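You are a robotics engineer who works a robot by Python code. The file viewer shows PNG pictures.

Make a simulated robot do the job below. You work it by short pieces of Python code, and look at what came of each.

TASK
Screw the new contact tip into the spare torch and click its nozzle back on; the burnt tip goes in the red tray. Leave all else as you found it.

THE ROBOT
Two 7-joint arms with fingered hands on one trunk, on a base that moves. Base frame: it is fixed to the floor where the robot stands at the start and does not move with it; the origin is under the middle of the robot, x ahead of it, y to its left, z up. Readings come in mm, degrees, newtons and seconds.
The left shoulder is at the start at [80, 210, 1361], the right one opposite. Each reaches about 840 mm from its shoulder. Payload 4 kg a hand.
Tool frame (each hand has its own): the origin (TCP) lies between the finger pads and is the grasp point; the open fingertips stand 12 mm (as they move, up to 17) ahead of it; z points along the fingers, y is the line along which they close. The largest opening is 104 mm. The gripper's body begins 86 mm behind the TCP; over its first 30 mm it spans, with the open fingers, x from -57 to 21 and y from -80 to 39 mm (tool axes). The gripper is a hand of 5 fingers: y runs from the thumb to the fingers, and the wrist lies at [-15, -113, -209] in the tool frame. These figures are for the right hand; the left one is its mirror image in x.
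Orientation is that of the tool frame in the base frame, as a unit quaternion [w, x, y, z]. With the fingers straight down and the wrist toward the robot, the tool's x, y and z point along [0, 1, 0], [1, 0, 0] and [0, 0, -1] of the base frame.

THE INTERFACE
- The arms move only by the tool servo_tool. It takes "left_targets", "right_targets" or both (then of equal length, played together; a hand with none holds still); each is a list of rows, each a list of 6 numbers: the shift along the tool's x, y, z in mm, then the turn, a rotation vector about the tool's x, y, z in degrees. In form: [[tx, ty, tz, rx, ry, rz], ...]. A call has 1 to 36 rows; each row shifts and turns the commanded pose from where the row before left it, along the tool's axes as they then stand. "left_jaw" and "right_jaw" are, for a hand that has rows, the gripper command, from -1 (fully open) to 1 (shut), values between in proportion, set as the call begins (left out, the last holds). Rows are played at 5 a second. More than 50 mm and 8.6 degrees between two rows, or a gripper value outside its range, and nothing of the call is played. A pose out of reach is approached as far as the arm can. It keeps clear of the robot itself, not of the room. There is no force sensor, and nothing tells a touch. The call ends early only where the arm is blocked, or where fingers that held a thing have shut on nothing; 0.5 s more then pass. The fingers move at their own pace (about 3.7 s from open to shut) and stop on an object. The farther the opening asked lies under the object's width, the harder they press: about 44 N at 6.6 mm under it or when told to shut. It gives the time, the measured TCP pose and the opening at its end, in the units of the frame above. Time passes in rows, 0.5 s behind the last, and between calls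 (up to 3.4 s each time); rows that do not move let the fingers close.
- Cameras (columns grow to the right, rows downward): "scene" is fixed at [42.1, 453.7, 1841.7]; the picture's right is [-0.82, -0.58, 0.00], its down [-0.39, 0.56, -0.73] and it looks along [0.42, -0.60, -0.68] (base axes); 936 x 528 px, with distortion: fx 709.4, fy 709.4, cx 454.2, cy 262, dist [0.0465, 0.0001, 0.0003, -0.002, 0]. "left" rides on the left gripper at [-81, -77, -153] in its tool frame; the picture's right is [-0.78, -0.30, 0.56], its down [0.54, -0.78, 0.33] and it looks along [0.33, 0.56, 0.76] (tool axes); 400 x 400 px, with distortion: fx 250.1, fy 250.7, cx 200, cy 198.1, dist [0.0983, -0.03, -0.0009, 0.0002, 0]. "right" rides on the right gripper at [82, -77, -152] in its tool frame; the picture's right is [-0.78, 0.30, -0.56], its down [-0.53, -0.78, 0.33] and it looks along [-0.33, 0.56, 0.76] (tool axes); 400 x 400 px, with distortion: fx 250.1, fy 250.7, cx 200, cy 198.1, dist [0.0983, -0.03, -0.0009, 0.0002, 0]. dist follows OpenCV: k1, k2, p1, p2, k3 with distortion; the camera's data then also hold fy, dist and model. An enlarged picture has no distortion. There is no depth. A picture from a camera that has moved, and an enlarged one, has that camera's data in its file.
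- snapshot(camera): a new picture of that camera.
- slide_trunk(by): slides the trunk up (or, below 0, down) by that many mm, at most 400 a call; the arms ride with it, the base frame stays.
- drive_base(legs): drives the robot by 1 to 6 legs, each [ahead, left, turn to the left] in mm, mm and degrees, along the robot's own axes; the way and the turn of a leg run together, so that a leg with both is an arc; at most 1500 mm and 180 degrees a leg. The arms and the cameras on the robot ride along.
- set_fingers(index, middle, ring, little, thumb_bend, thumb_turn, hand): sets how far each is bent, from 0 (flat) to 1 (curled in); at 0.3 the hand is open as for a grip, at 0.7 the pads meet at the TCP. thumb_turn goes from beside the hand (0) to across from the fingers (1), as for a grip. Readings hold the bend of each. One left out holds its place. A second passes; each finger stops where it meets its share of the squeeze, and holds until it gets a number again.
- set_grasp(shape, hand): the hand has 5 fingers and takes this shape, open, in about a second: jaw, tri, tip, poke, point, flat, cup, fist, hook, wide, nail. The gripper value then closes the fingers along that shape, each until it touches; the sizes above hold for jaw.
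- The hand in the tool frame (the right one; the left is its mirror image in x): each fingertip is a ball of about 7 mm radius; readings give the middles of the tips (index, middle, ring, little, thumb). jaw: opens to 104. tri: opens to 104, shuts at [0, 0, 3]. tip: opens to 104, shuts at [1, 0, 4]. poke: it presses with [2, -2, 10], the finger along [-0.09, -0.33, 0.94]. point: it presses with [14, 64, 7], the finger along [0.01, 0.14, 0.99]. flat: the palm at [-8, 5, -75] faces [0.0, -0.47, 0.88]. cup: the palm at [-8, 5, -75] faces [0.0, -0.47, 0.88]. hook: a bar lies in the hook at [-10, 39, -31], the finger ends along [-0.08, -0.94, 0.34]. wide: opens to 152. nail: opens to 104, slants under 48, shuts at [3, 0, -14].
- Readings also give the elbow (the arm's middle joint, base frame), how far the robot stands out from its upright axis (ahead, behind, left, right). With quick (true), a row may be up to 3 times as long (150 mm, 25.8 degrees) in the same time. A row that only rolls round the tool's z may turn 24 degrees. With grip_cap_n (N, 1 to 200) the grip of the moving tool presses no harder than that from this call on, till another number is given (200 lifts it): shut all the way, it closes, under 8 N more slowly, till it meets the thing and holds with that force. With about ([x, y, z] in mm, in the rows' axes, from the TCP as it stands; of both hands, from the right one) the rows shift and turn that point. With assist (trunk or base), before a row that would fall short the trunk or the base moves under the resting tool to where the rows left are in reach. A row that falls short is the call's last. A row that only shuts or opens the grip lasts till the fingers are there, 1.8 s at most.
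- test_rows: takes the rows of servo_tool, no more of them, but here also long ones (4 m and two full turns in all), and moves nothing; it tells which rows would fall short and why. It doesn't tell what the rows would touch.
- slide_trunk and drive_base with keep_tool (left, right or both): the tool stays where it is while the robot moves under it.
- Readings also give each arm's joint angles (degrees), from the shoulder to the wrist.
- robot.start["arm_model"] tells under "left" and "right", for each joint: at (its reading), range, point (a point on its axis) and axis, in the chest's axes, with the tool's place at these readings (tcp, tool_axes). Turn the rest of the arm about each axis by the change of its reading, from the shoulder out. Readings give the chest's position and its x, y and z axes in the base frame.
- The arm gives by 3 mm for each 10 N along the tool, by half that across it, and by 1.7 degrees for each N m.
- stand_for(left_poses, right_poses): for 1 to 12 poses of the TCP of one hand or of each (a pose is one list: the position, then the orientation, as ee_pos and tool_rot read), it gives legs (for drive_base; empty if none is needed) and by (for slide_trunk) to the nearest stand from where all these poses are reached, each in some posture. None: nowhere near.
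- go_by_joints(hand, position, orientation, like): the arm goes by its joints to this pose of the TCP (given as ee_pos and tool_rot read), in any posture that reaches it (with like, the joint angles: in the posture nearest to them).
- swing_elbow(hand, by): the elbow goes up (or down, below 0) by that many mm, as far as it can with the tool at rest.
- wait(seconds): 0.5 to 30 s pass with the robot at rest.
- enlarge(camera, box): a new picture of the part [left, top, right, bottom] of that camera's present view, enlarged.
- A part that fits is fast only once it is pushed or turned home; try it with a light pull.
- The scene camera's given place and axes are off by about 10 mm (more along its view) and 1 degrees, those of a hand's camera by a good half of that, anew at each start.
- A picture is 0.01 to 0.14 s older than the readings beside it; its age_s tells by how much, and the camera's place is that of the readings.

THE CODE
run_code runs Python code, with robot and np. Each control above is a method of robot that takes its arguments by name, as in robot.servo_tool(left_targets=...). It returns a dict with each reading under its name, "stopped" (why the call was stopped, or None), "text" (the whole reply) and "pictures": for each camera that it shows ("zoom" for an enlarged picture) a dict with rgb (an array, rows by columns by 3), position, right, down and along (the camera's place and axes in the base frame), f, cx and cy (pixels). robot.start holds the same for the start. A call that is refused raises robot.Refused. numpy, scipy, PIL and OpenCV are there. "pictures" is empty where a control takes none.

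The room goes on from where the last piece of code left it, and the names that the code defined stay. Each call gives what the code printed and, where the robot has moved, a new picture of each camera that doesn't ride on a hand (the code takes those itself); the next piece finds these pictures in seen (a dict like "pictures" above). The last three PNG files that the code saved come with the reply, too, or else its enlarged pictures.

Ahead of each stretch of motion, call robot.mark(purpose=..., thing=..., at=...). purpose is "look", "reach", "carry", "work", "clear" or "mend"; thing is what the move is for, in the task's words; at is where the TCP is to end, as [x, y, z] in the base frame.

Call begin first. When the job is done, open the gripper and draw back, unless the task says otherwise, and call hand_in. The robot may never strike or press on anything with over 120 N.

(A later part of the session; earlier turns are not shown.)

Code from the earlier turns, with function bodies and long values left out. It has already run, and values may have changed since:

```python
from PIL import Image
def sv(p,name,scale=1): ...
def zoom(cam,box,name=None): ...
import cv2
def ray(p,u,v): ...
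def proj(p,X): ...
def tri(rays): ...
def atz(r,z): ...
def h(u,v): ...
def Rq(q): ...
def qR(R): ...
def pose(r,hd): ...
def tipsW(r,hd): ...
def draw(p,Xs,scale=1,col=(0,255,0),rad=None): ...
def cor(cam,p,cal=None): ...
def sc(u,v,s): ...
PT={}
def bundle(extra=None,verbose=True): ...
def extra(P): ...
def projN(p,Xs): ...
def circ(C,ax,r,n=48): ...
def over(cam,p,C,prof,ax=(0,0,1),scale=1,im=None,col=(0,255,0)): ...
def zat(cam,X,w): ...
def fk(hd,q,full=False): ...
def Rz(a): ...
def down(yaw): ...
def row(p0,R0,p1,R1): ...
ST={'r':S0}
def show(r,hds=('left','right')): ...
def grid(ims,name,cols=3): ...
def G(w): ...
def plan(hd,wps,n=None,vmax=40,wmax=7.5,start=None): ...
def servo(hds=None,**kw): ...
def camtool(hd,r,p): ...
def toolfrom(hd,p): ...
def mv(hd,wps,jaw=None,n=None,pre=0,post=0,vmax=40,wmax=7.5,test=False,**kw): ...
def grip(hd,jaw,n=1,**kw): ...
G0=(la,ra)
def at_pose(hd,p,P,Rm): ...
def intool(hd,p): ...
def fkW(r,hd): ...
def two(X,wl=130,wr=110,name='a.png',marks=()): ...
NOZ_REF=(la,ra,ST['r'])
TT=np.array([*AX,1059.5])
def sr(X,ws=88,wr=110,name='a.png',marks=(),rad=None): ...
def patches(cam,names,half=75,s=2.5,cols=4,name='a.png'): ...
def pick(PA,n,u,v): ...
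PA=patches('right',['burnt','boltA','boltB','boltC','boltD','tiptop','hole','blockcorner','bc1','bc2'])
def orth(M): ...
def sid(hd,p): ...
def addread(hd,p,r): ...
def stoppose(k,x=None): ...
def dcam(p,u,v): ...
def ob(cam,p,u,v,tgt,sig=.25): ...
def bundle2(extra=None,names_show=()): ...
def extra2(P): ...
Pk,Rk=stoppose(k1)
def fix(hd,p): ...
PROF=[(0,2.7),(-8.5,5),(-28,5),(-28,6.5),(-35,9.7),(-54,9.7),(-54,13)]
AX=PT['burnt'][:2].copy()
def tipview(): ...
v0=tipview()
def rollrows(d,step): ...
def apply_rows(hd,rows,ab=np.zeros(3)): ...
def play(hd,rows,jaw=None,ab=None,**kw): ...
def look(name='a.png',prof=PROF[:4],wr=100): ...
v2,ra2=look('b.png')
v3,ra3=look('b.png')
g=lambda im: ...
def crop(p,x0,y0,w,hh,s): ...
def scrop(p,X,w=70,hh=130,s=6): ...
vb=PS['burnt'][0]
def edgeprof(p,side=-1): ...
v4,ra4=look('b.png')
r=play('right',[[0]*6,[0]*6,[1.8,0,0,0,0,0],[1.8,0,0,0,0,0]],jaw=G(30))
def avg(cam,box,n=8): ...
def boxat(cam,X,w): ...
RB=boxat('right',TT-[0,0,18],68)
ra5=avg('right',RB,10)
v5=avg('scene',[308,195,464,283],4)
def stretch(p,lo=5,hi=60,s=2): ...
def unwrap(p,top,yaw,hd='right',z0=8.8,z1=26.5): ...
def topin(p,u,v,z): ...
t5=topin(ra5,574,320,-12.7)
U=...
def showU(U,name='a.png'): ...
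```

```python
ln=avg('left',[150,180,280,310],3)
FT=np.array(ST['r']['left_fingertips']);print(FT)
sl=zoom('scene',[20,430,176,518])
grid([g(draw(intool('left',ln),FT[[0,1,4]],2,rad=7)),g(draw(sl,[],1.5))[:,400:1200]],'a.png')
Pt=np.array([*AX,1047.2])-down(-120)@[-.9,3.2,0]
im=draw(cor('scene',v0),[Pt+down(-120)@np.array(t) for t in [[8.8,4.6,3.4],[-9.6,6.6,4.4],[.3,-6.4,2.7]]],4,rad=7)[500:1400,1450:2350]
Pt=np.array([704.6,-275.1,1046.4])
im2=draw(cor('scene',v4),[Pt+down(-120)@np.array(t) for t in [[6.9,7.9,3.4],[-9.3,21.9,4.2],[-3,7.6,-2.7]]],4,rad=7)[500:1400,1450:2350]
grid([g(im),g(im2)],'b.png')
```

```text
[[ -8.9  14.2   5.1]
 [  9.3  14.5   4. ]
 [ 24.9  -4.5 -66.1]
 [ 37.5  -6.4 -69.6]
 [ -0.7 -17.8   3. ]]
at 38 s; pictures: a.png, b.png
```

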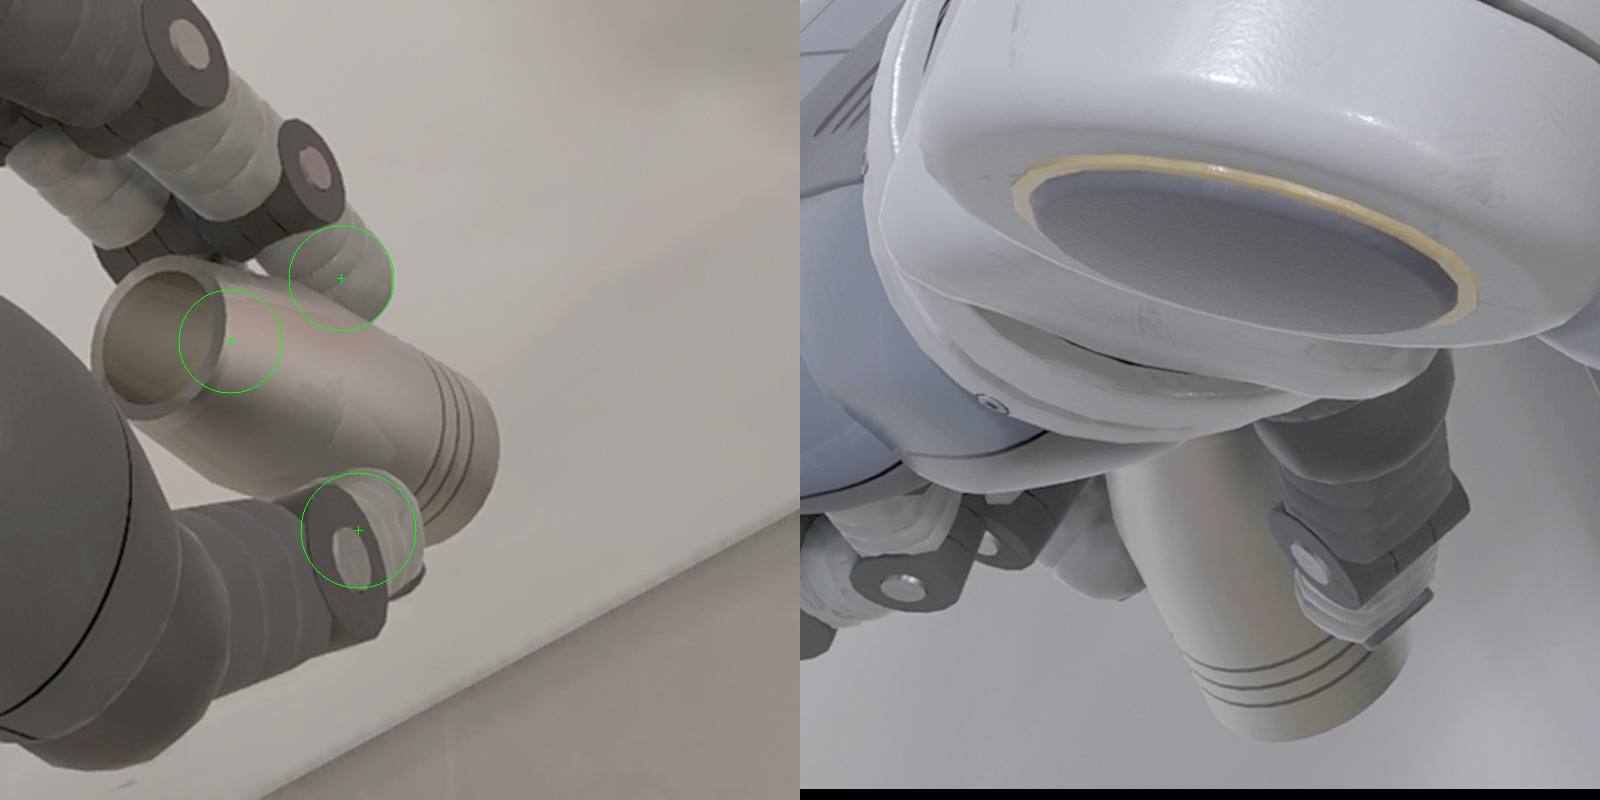

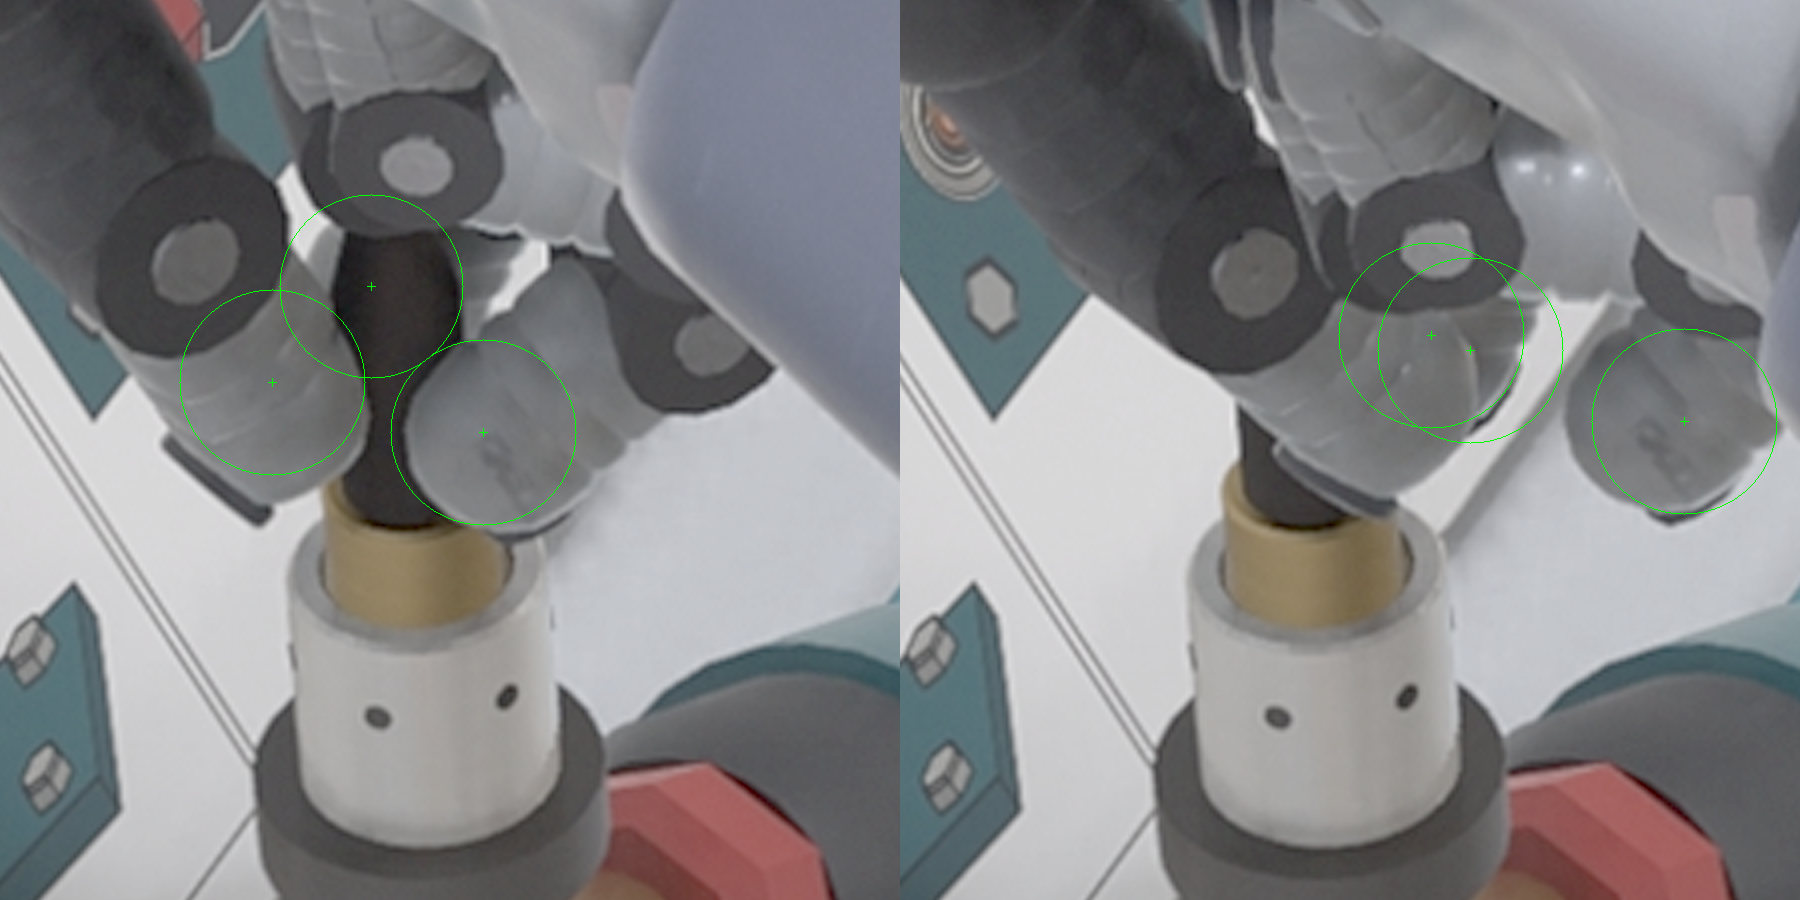

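```python
ra5=avg('right',RB,30)
def unwrapc(p,top,yaw,hd='right',sig=2.5):
    q=intool(hd,p);top=np.array(top);c=q['position']-top;cw=down(yaw)@c;a0=np.degrees(np.arctan2(cw[1],cw[0]))
    th=np.radians(np.arange(-75,75,.5)+round(a0));zs=np.arange(-2.6,27,.1)
    rad=np.where(zs<0,zs+2.7,np.minimum(2.7+zs*2.3/8.3,5));nrm=np.stack([np.cos(th),np.sin(th),0*th],1)@down(yaw)
    X=top+rad[:,None,None]*nrm[None]+np.maximum(zs,0)[:,None,None]*np.array([0,0,1.])
    uv=projN(q,X).reshape(len(zs),len(th),2).astype(np.float32)
    src=cv2.GaussianBlur(p.get('f32',p['rgb'].astype(np.float32)),(0,0),sig)
    im=cv2.remap(src,uv[...,0],uv[...,1],cv2.INTER_LINEAR);m=np.median(im[60:280,50:250].reshape(-1,3),0)
    return np.clip(128+(im/m-1)*260,0,255).astype(np.uint8)
UC=[unwrapc(PA['burnt'][0],Rk.T@(PT['burnt']-Pk),-120,sig=1.6),unwrapc(ra2,topin(ra2,467,352,-11.5),120,sig=1.3),unwrapc(ra3,topin(ra3,492,353,-11.9),-120,sig=1.3),unwrapc(ra4,topin(ra4,494,350,-12.7),-120,sig=1.3),unwrapc(ra5,t5,-120,sig=.6),unwrapc(ra5,t5,-120,sig=1.9)]
grid([cv2.resize(u,None,fx=1.7,fy=1.7) for u in UC],'a.png',3)
```

```text
at 38 s; pictures: a.png
```

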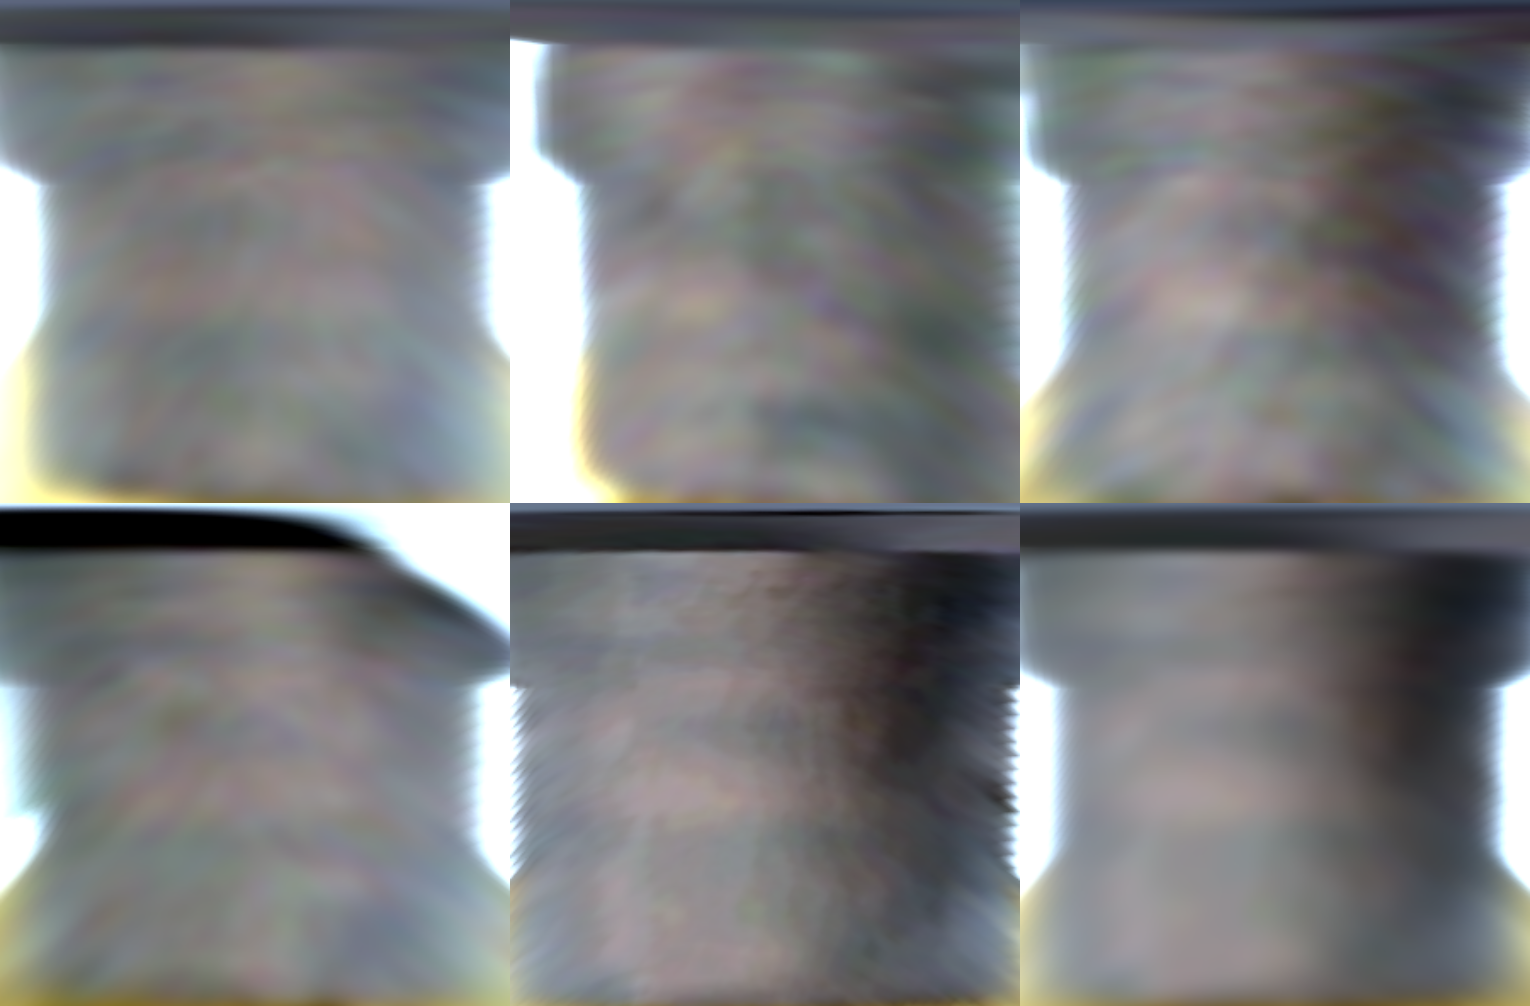

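```python
r=robot.set_grasp(shape='jaw',hand='right');ST['r']=r
r=play('right',[[-1.0,-.3,0,0,0,0]]+[[0]*6]*12,jaw=G(20),grip_cap_n=200)
ra6=avg('right',RB,4)
grid([g(draw(intool('right',ra6),np.array(r['right_fingertips']),2,rad=7))],'a.png')
```

```text
t 41.4 stopped None base [151.0, -76.8, -0.2] chest [155.9, -74.8, 1361.5]
  right [ 709.4 -274.8 1046.7] yaw -119.9 z-axis [-0.0039  0.001  -1.    ] w 20.1 q [-25.1, 60.4, 34.3, 43.8, -63.9, -115.2, 111.6]
    tips [[5.9, 16.7, 4.1], [-10.4, 17.1, 3.0], [-28.2, 17.2, -0.1], [-43.7, 19.5, -12.1], [0.0, -17.9, 2.9]] [0.62, 0.63, 0.62, 0.62, 0.63, 1.0]
    cmd [ 709.3 -275.  1046. ] meas-cmd [0.1 0.2 0.7]
at 41 s; pictures: scene, a.png
```

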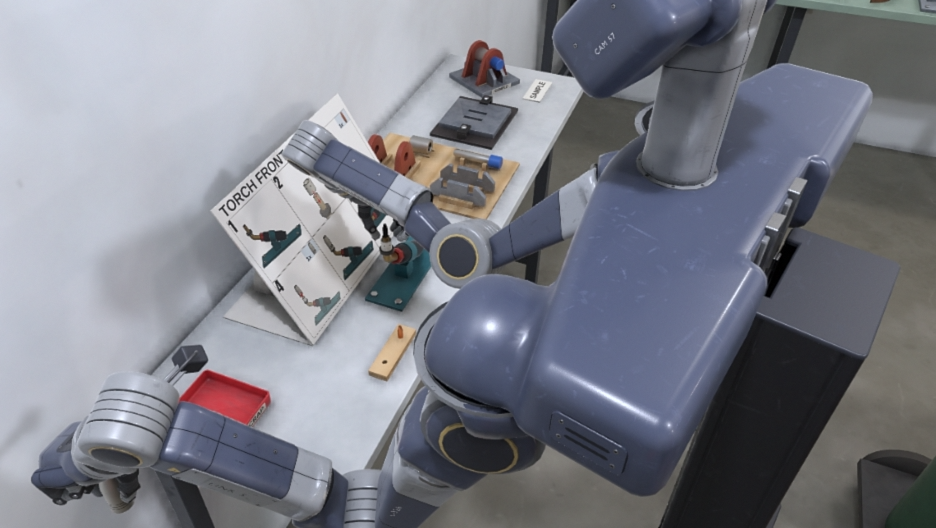

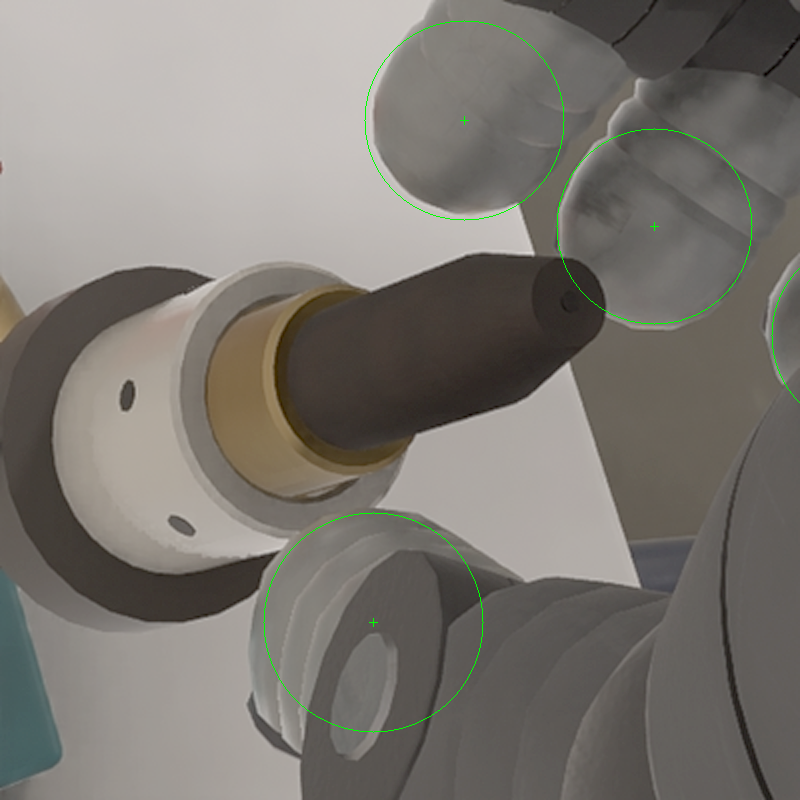

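```python
print(topin(ra6,570,301,-12.7))
r=grip('right',1,1)
ra7=avg('right',RB,12);v7=tipview()
grid([g(draw(intool('right',ra7),np.array(r['right_fingertips']),2,rad=7)),g(over('scene',v7,PT['burnt'],[],scale=4)[500:1300,1450:2250])],'a.png')
print(toolfrom('right',ra7)[0])
```

```text
[  2.32974527   0.58630909 -12.7       ]
t 42.9 stopped None base [151.1, -76.7, -0.2] chest [159.1, -74.3, 1362.3]
  right [ 713.9 -272.3 1044.9] yaw -119.7 z-axis [ 0.001   0.0039 -1.    ] w 0.0 q [-25.2, 60.5, 34.3, 43.5, -63.8, -114.9, 111.9]
    tips [[7.9, 9.4, 5.5], [-11.9, 0.4, 0.0], [-28.2, 1.4, 0.2], [-43.0, 3.0, -11.7], [-2.4, -3.9, 0.9]] [0.67, 0.72, 0.71, 0.71, 0.72, 1.0]
    meas-cmd [ 4.6  2.7 -1.1]
[ 712.35923484 -272.60971836 1045.92558782]
at 43 s; pictures: scene, a.png
```

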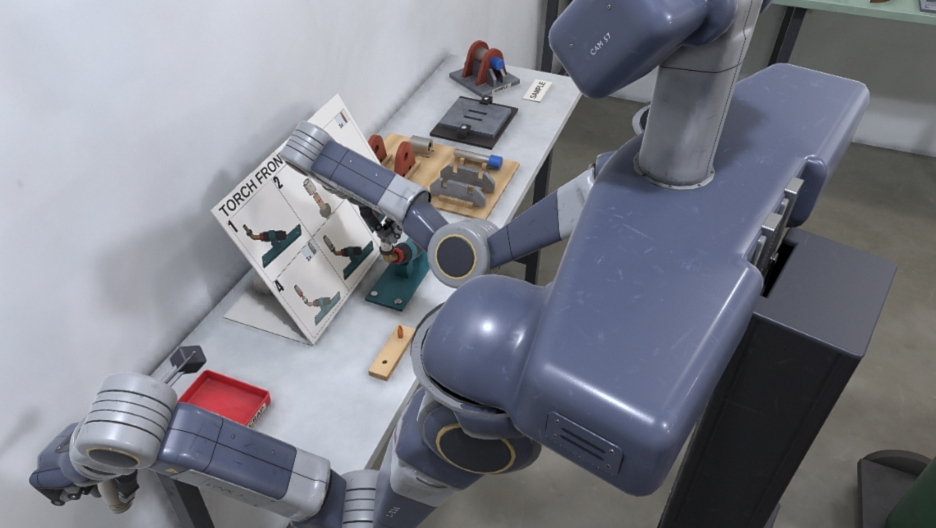

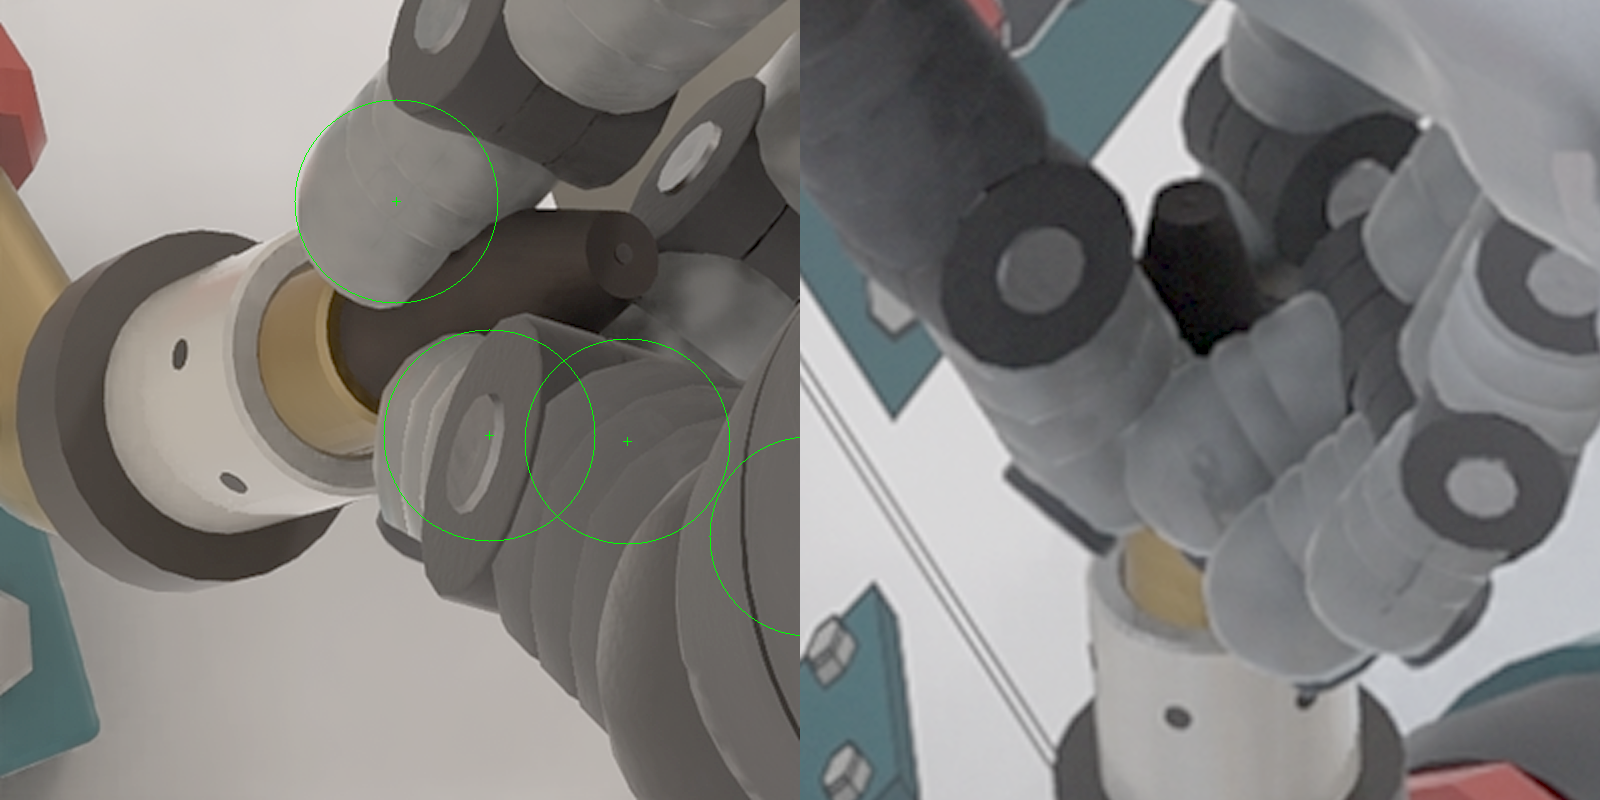

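```python
print('tip',topin(ra7,622,254,-13.2))
ln2=avg('left',[150,180,280,310],3)
def lt(p,u,v,z): return atz(ray(intool('left',p),*h(u,v)),z).round(1)
print('t10',lt(G0[0],249,338,-28),'t13',lt(NOZ_REF[0],212,350,-28),'t38',lt(ln,159,338,-28))
grid([g(draw(ln,[],2)),g(draw(ln2,[],2))],'a.png')
a=ln['f32'].mean(2)[125:215,40:125];b=ln2['f32'].mean(2)[125:215,40:125]
print(cv2.phaseCorrelate(a,b,cv2.createHanningWindow(a.shape[::-1],cv2.CV_32F)))
```

```text
tip [  0.15266595   5.06477371 -13.2       ]
t10 [  1.7   2.2 -28. ] t13 [  1.1  -0.7 -28. ] t38 [ -0.8   0.7 -28. ]
((-0.37114281540014105, -0.14600357865887048), 0.576201991799437)
at 43 s; pictures: a.png
```

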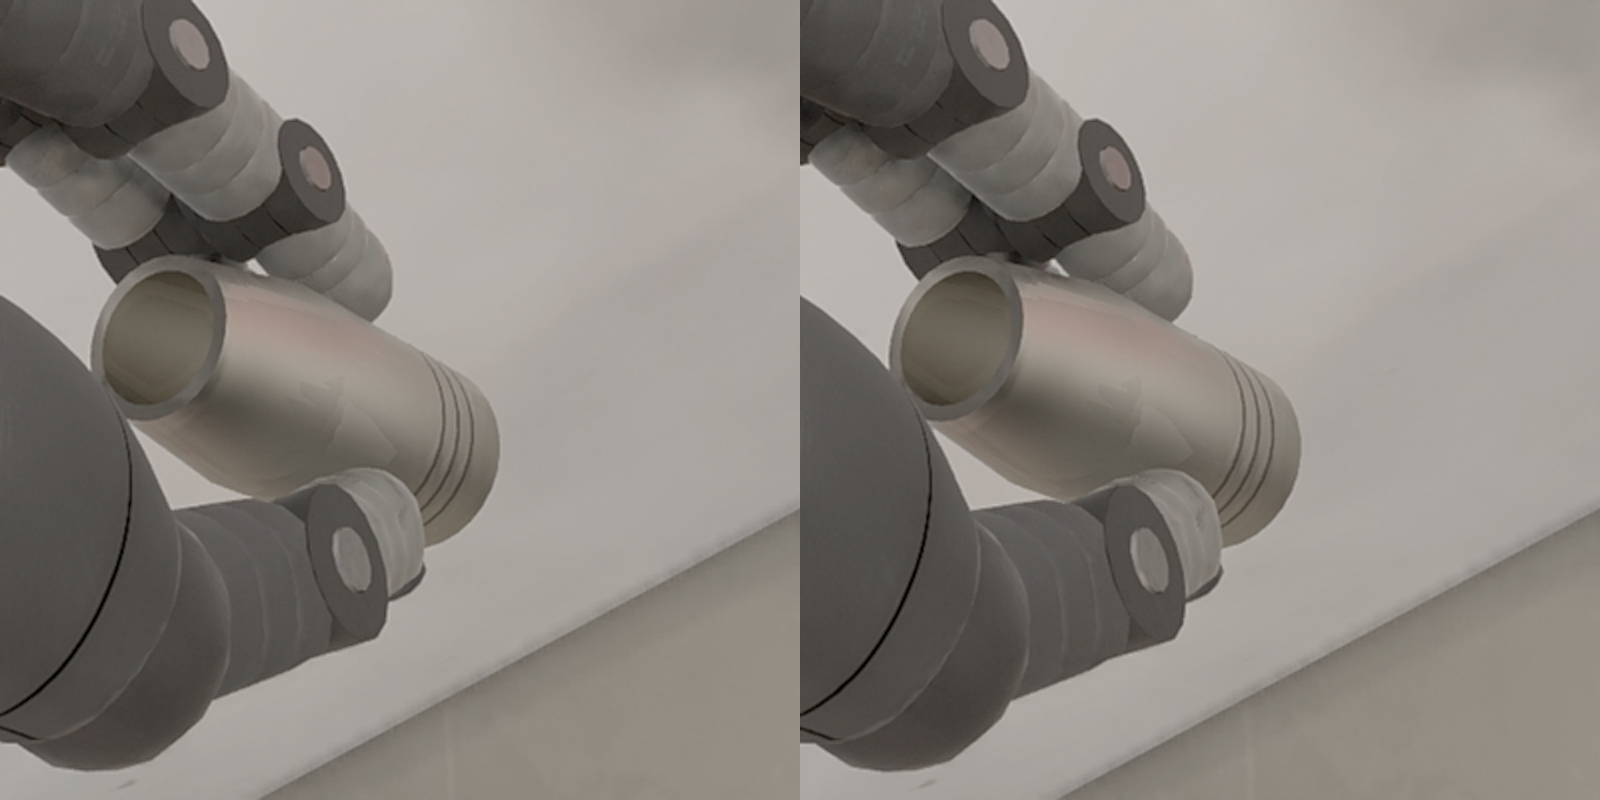

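```python
robot.mark(purpose='work',thing='burnt tip',at=[711,-276,1046])
AB=np.array([2.3,.6,0])
r=play('right',rollrows(48,12),ab=AB)
ra8=avg('right',RB,16);v8=tipview()
def rep(ra_,v_,r):
    grid([g(draw(intool('right',ra_),np.array(r['right_fingertips']),2,rad=7)),g(over('scene',v_,PT['burnt'],PROF[:1],scale=4)[500:1300,1450:2250])],'a.png')
    print(toolfrom('right',ra_)[0])
rep(ra8,v8,r)
grid([stretch(ra7,3,45),stretch(ra8,3,45)],'b.png')
```

```text
t 44.4 stopped None base [150.8, -76.7, -0.2] chest [154.3, -71.4, 1360.5]
  right [ 708.1 -267.1 1046.8] yaw -71.5 z-axis [-0.0043  0.0013 -1.    ] w 0.0 q [-31.3, 41.7, 25.7, 74.6, -54.2, -99.7, 65.4]
    tips [[4.6, -6.4, -0.2], [-10.9, 2.7, 2.7], [-27.9, 0.1, 0.3], [-43.2, 1.4, -11.4], [-3.6, 1.1, 0.0]] [0.74, 0.71, 0.72, 0.72, 0.76, 1.0]
    cmd [ 708.6 -276.8 1046. ] meas-cmd [-0.5  9.7  0.8]
[ 706.86601433 -267.99432585 1046.95691943]
at 44 s; pictures: scene, a.png, b.png
```

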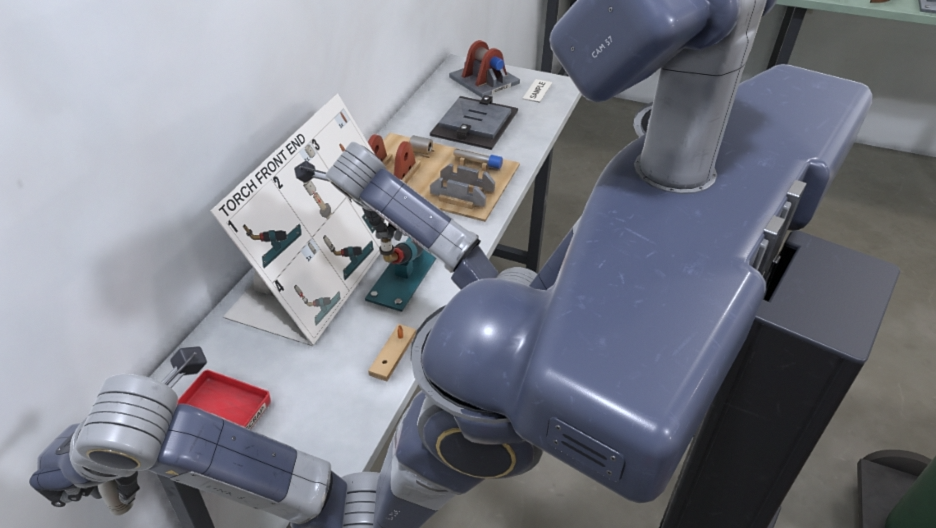

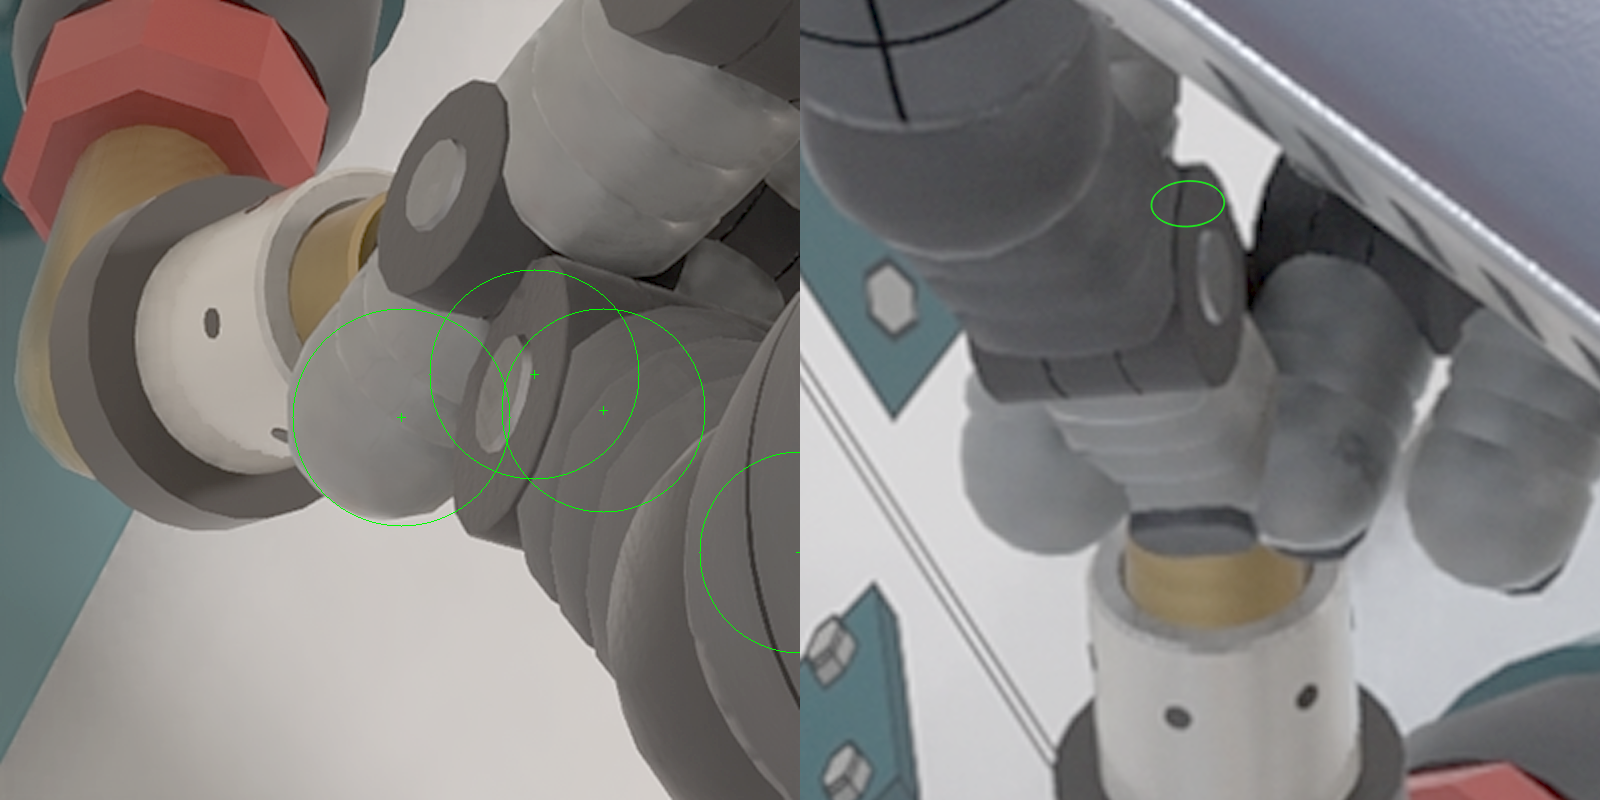

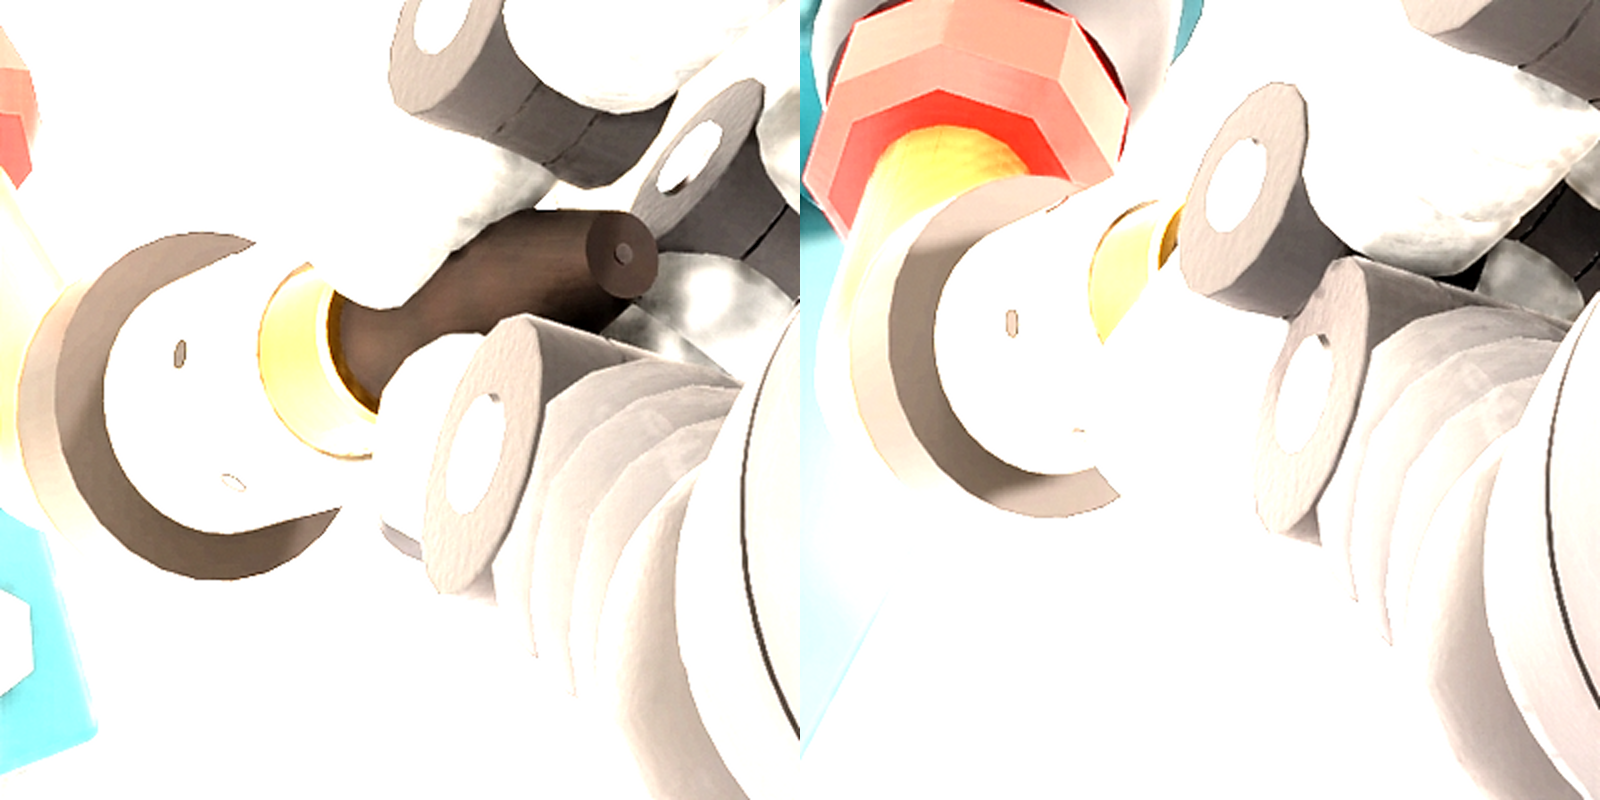

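```python
r=grip('right',G(24),1)
ra9=avg('right',RB,24);v9=avg('scene',[308,195,464,283],3)
rep(ra9,v9,r)
grid([stretch(ra5,3,45),stretch(ra9,3,45)],'b.png')
```

```text
t 45.9 stopped None base [151.0, -76.8, -0.2] chest [156.3, -74.8, 1361.0]
  right [ 708.2 -275.4 1047. ] yaw -72.1 z-axis [-0.0056 -0.0029 -1.    ] w 24.0 q [-30.8, 41.8, 25.9, 74.6, -54.6, -99.6, 65.2]
    tips [[5.7, 18.8, 5.1], [-11.1, 19.1, 4.1], [-28.1, 19.1, -0.2], [-42.6, 22.0, -11.9], [-0.7, -19.4, 2.6]] [0.61, 0.61, 0.61, 0.61, 0.61, 1.0]
    meas-cmd [-0.4  1.4  1. ]
[ 709.15402937 -275.39857202 1047.12290978]
at 46 s; pictures: scene, a.png, b.png
```

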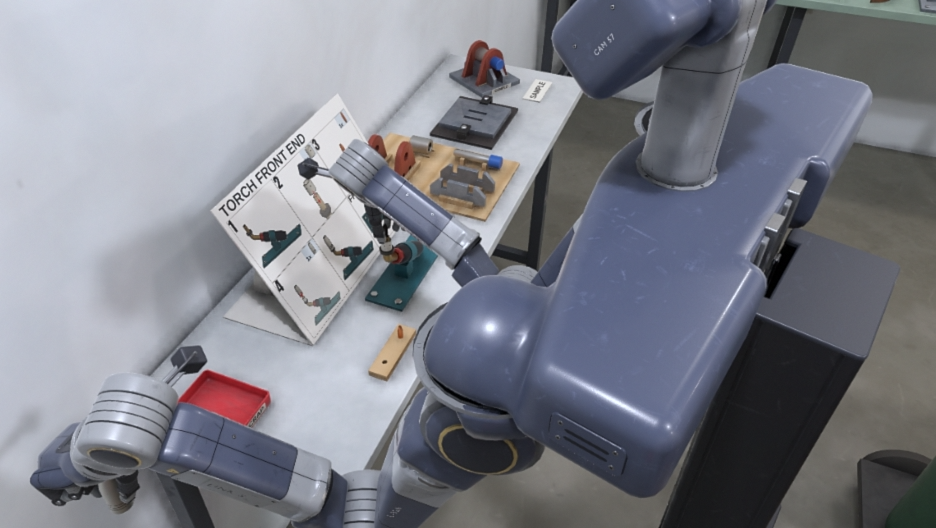

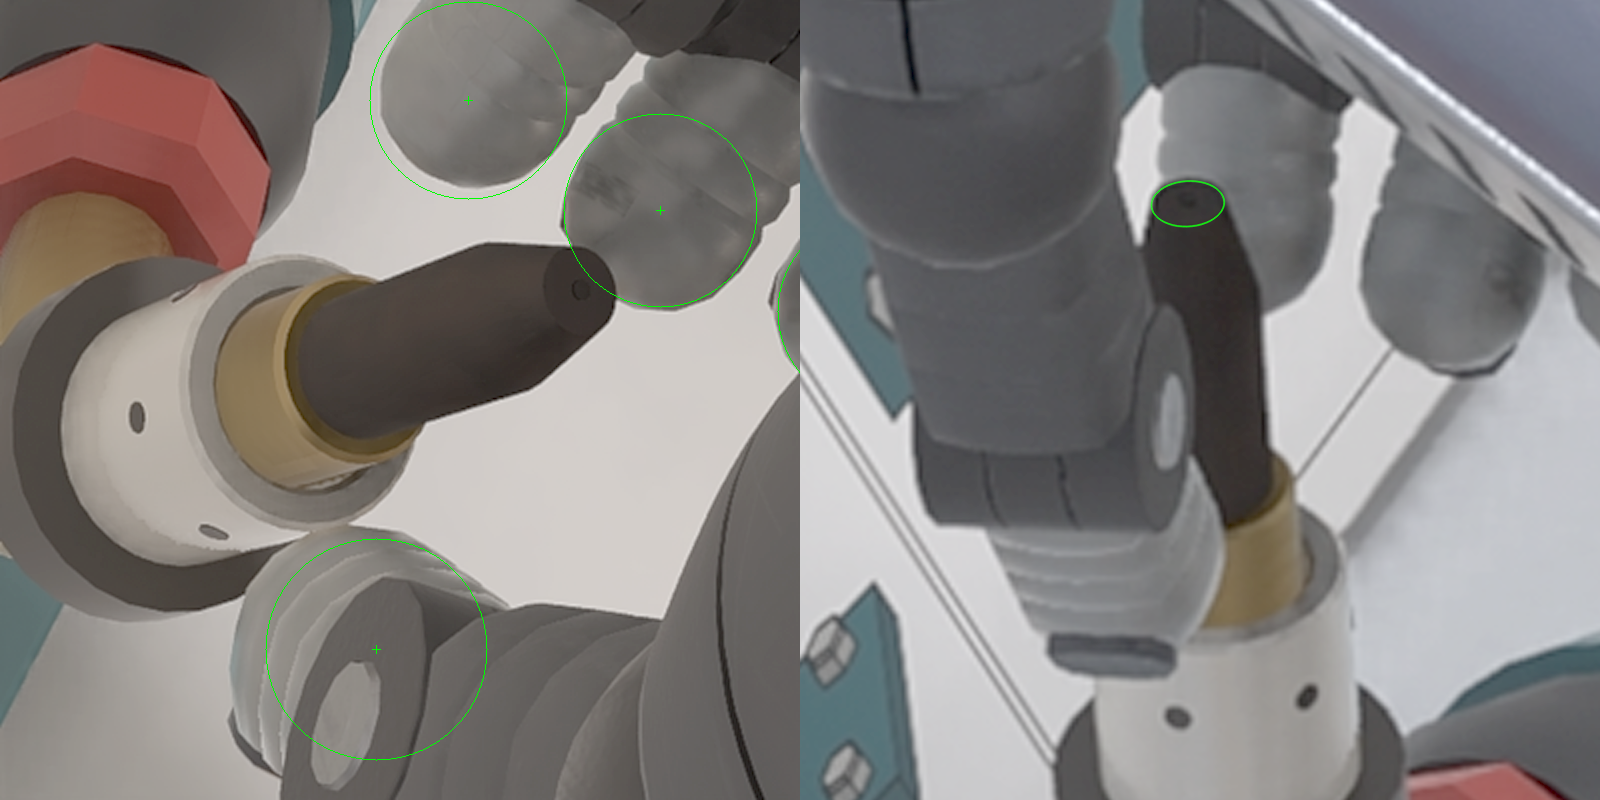

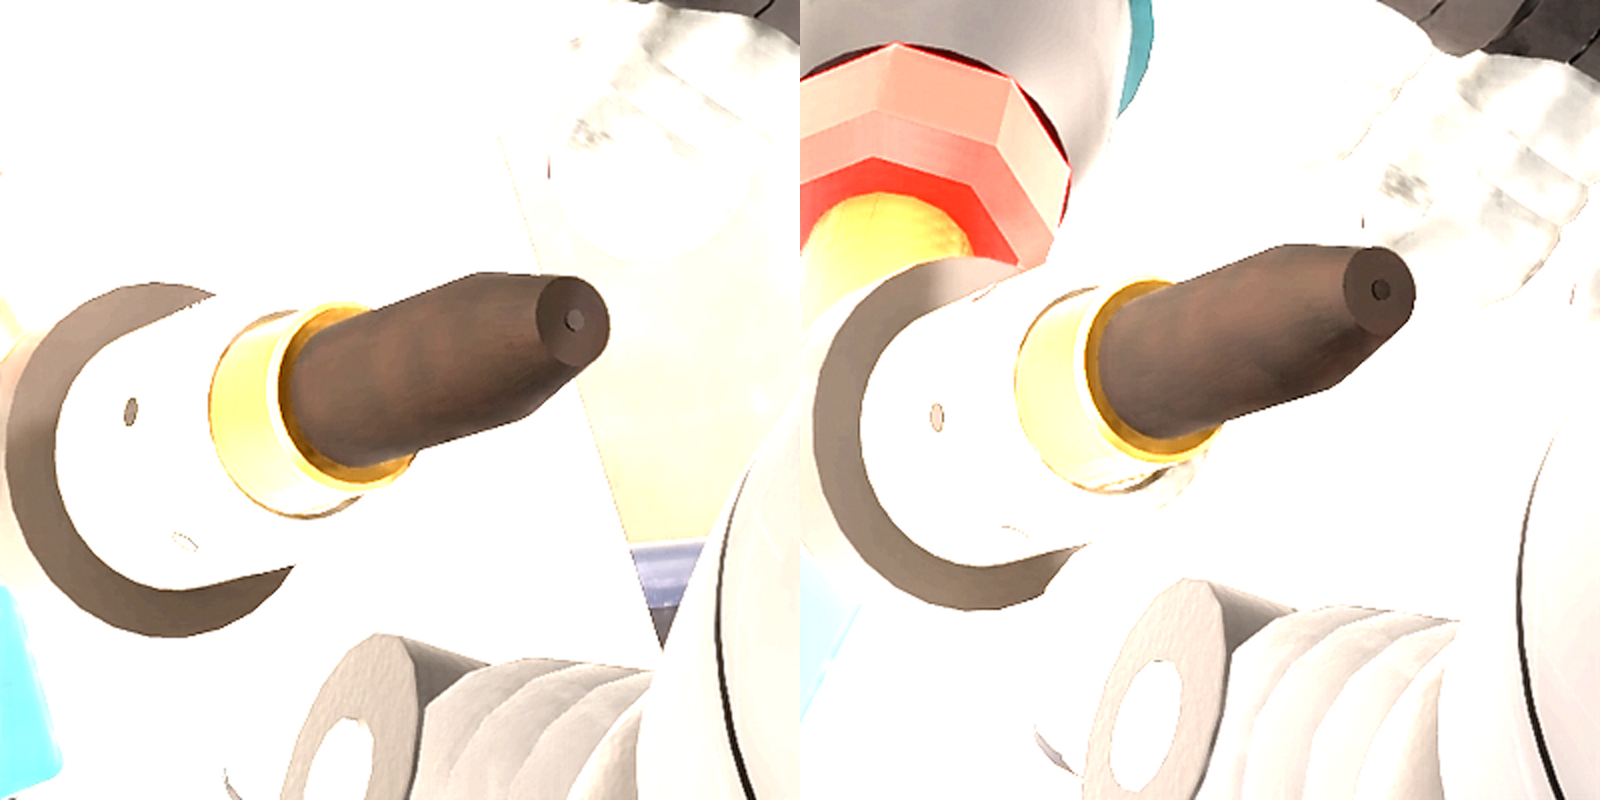

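```python
def unw(p,top,yaw,hd='right',half=62):
    q=intool(hd,p);top=np.array(top);cw=down(yaw)@(q['position']-top);a0=np.degrees(np.arctan2(cw[1],cw[0]))
    ang=np.arange(-half,half,1.)+round(a0);th=np.radians(ang);zs=np.arange(.5,26,.1)
    rad=np.minimum(2.7+zs*2.3/8.3,5);nrm=np.stack([np.cos(th),np.sin(th),0*th],1)@down(yaw)
    X=top+rad[:,None,None]*nrm[None]+zs[:,None,None]*np.array([0,0,1.])
    uv=projN(q,X).reshape(len(zs),len(th),2).astype(np.float32)
    im=cv2.remap(cv2.GaussianBlur(p['f32'],(0,0),.8),uv[...,0],uv[...,1],cv2.INTER_LINEAR)
    ch=np.log(im[...,0]+1)-np.log(im[...,1]+1);ch=cv2.GaussianBlur(ch,(0,0),1.5);ch=ch-cv2.GaussianBlur(ch,(0,0),sigmaX=1,sigmaY=40)
    lu=np.log(im.mean(2)+1);lu=lu-cv2.GaussianBlur(lu,(0,0),8)
    return ang,ch,lu
def showW(Ws,name='a.png',a0=-90):
    rows=[]
    for ang,ch,lu in Ws:
        o=np.zeros((ch.shape[0]+4,720),np.uint8);ii=((ang-a0)%360).astype(int)
        o[:-4,ii]=np.clip(128+ch*1500,0,255);o[:-4,ii+360]=np.clip(128+lu*1800,0,255);rows.append(o)
    im=cv2.cvtColor(cv2.resize(np.vstack(rows),None,fx=2.2,fy=1.3),cv2.COLOR_GRAY2RGB)
    for a in range(0,720,30): cv2.putText(im,str((a%360+a0)),(int(a*2.2),12),0,.45,(255,255,0),1)
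    Image.fromarray(im).save(name)
t9=topin(ra9,581,290,-12.5);print(t9)
W5=unw(ra5,t5,-120);W9=unw(ra9,t9,-72);W7=unw(ra7,topin(ra7,622,254,-13.2),-120)
showW([W5,W7,W9])
grid([scrop(p,PT['burnt']-[0,0,16]) for p in (vb,v5,v7,v9)],'b.png',4)
```

```text
[  1.73703962   1.74211342 -12.5       ]
at 46 s; pictures: a.png, b.png
```

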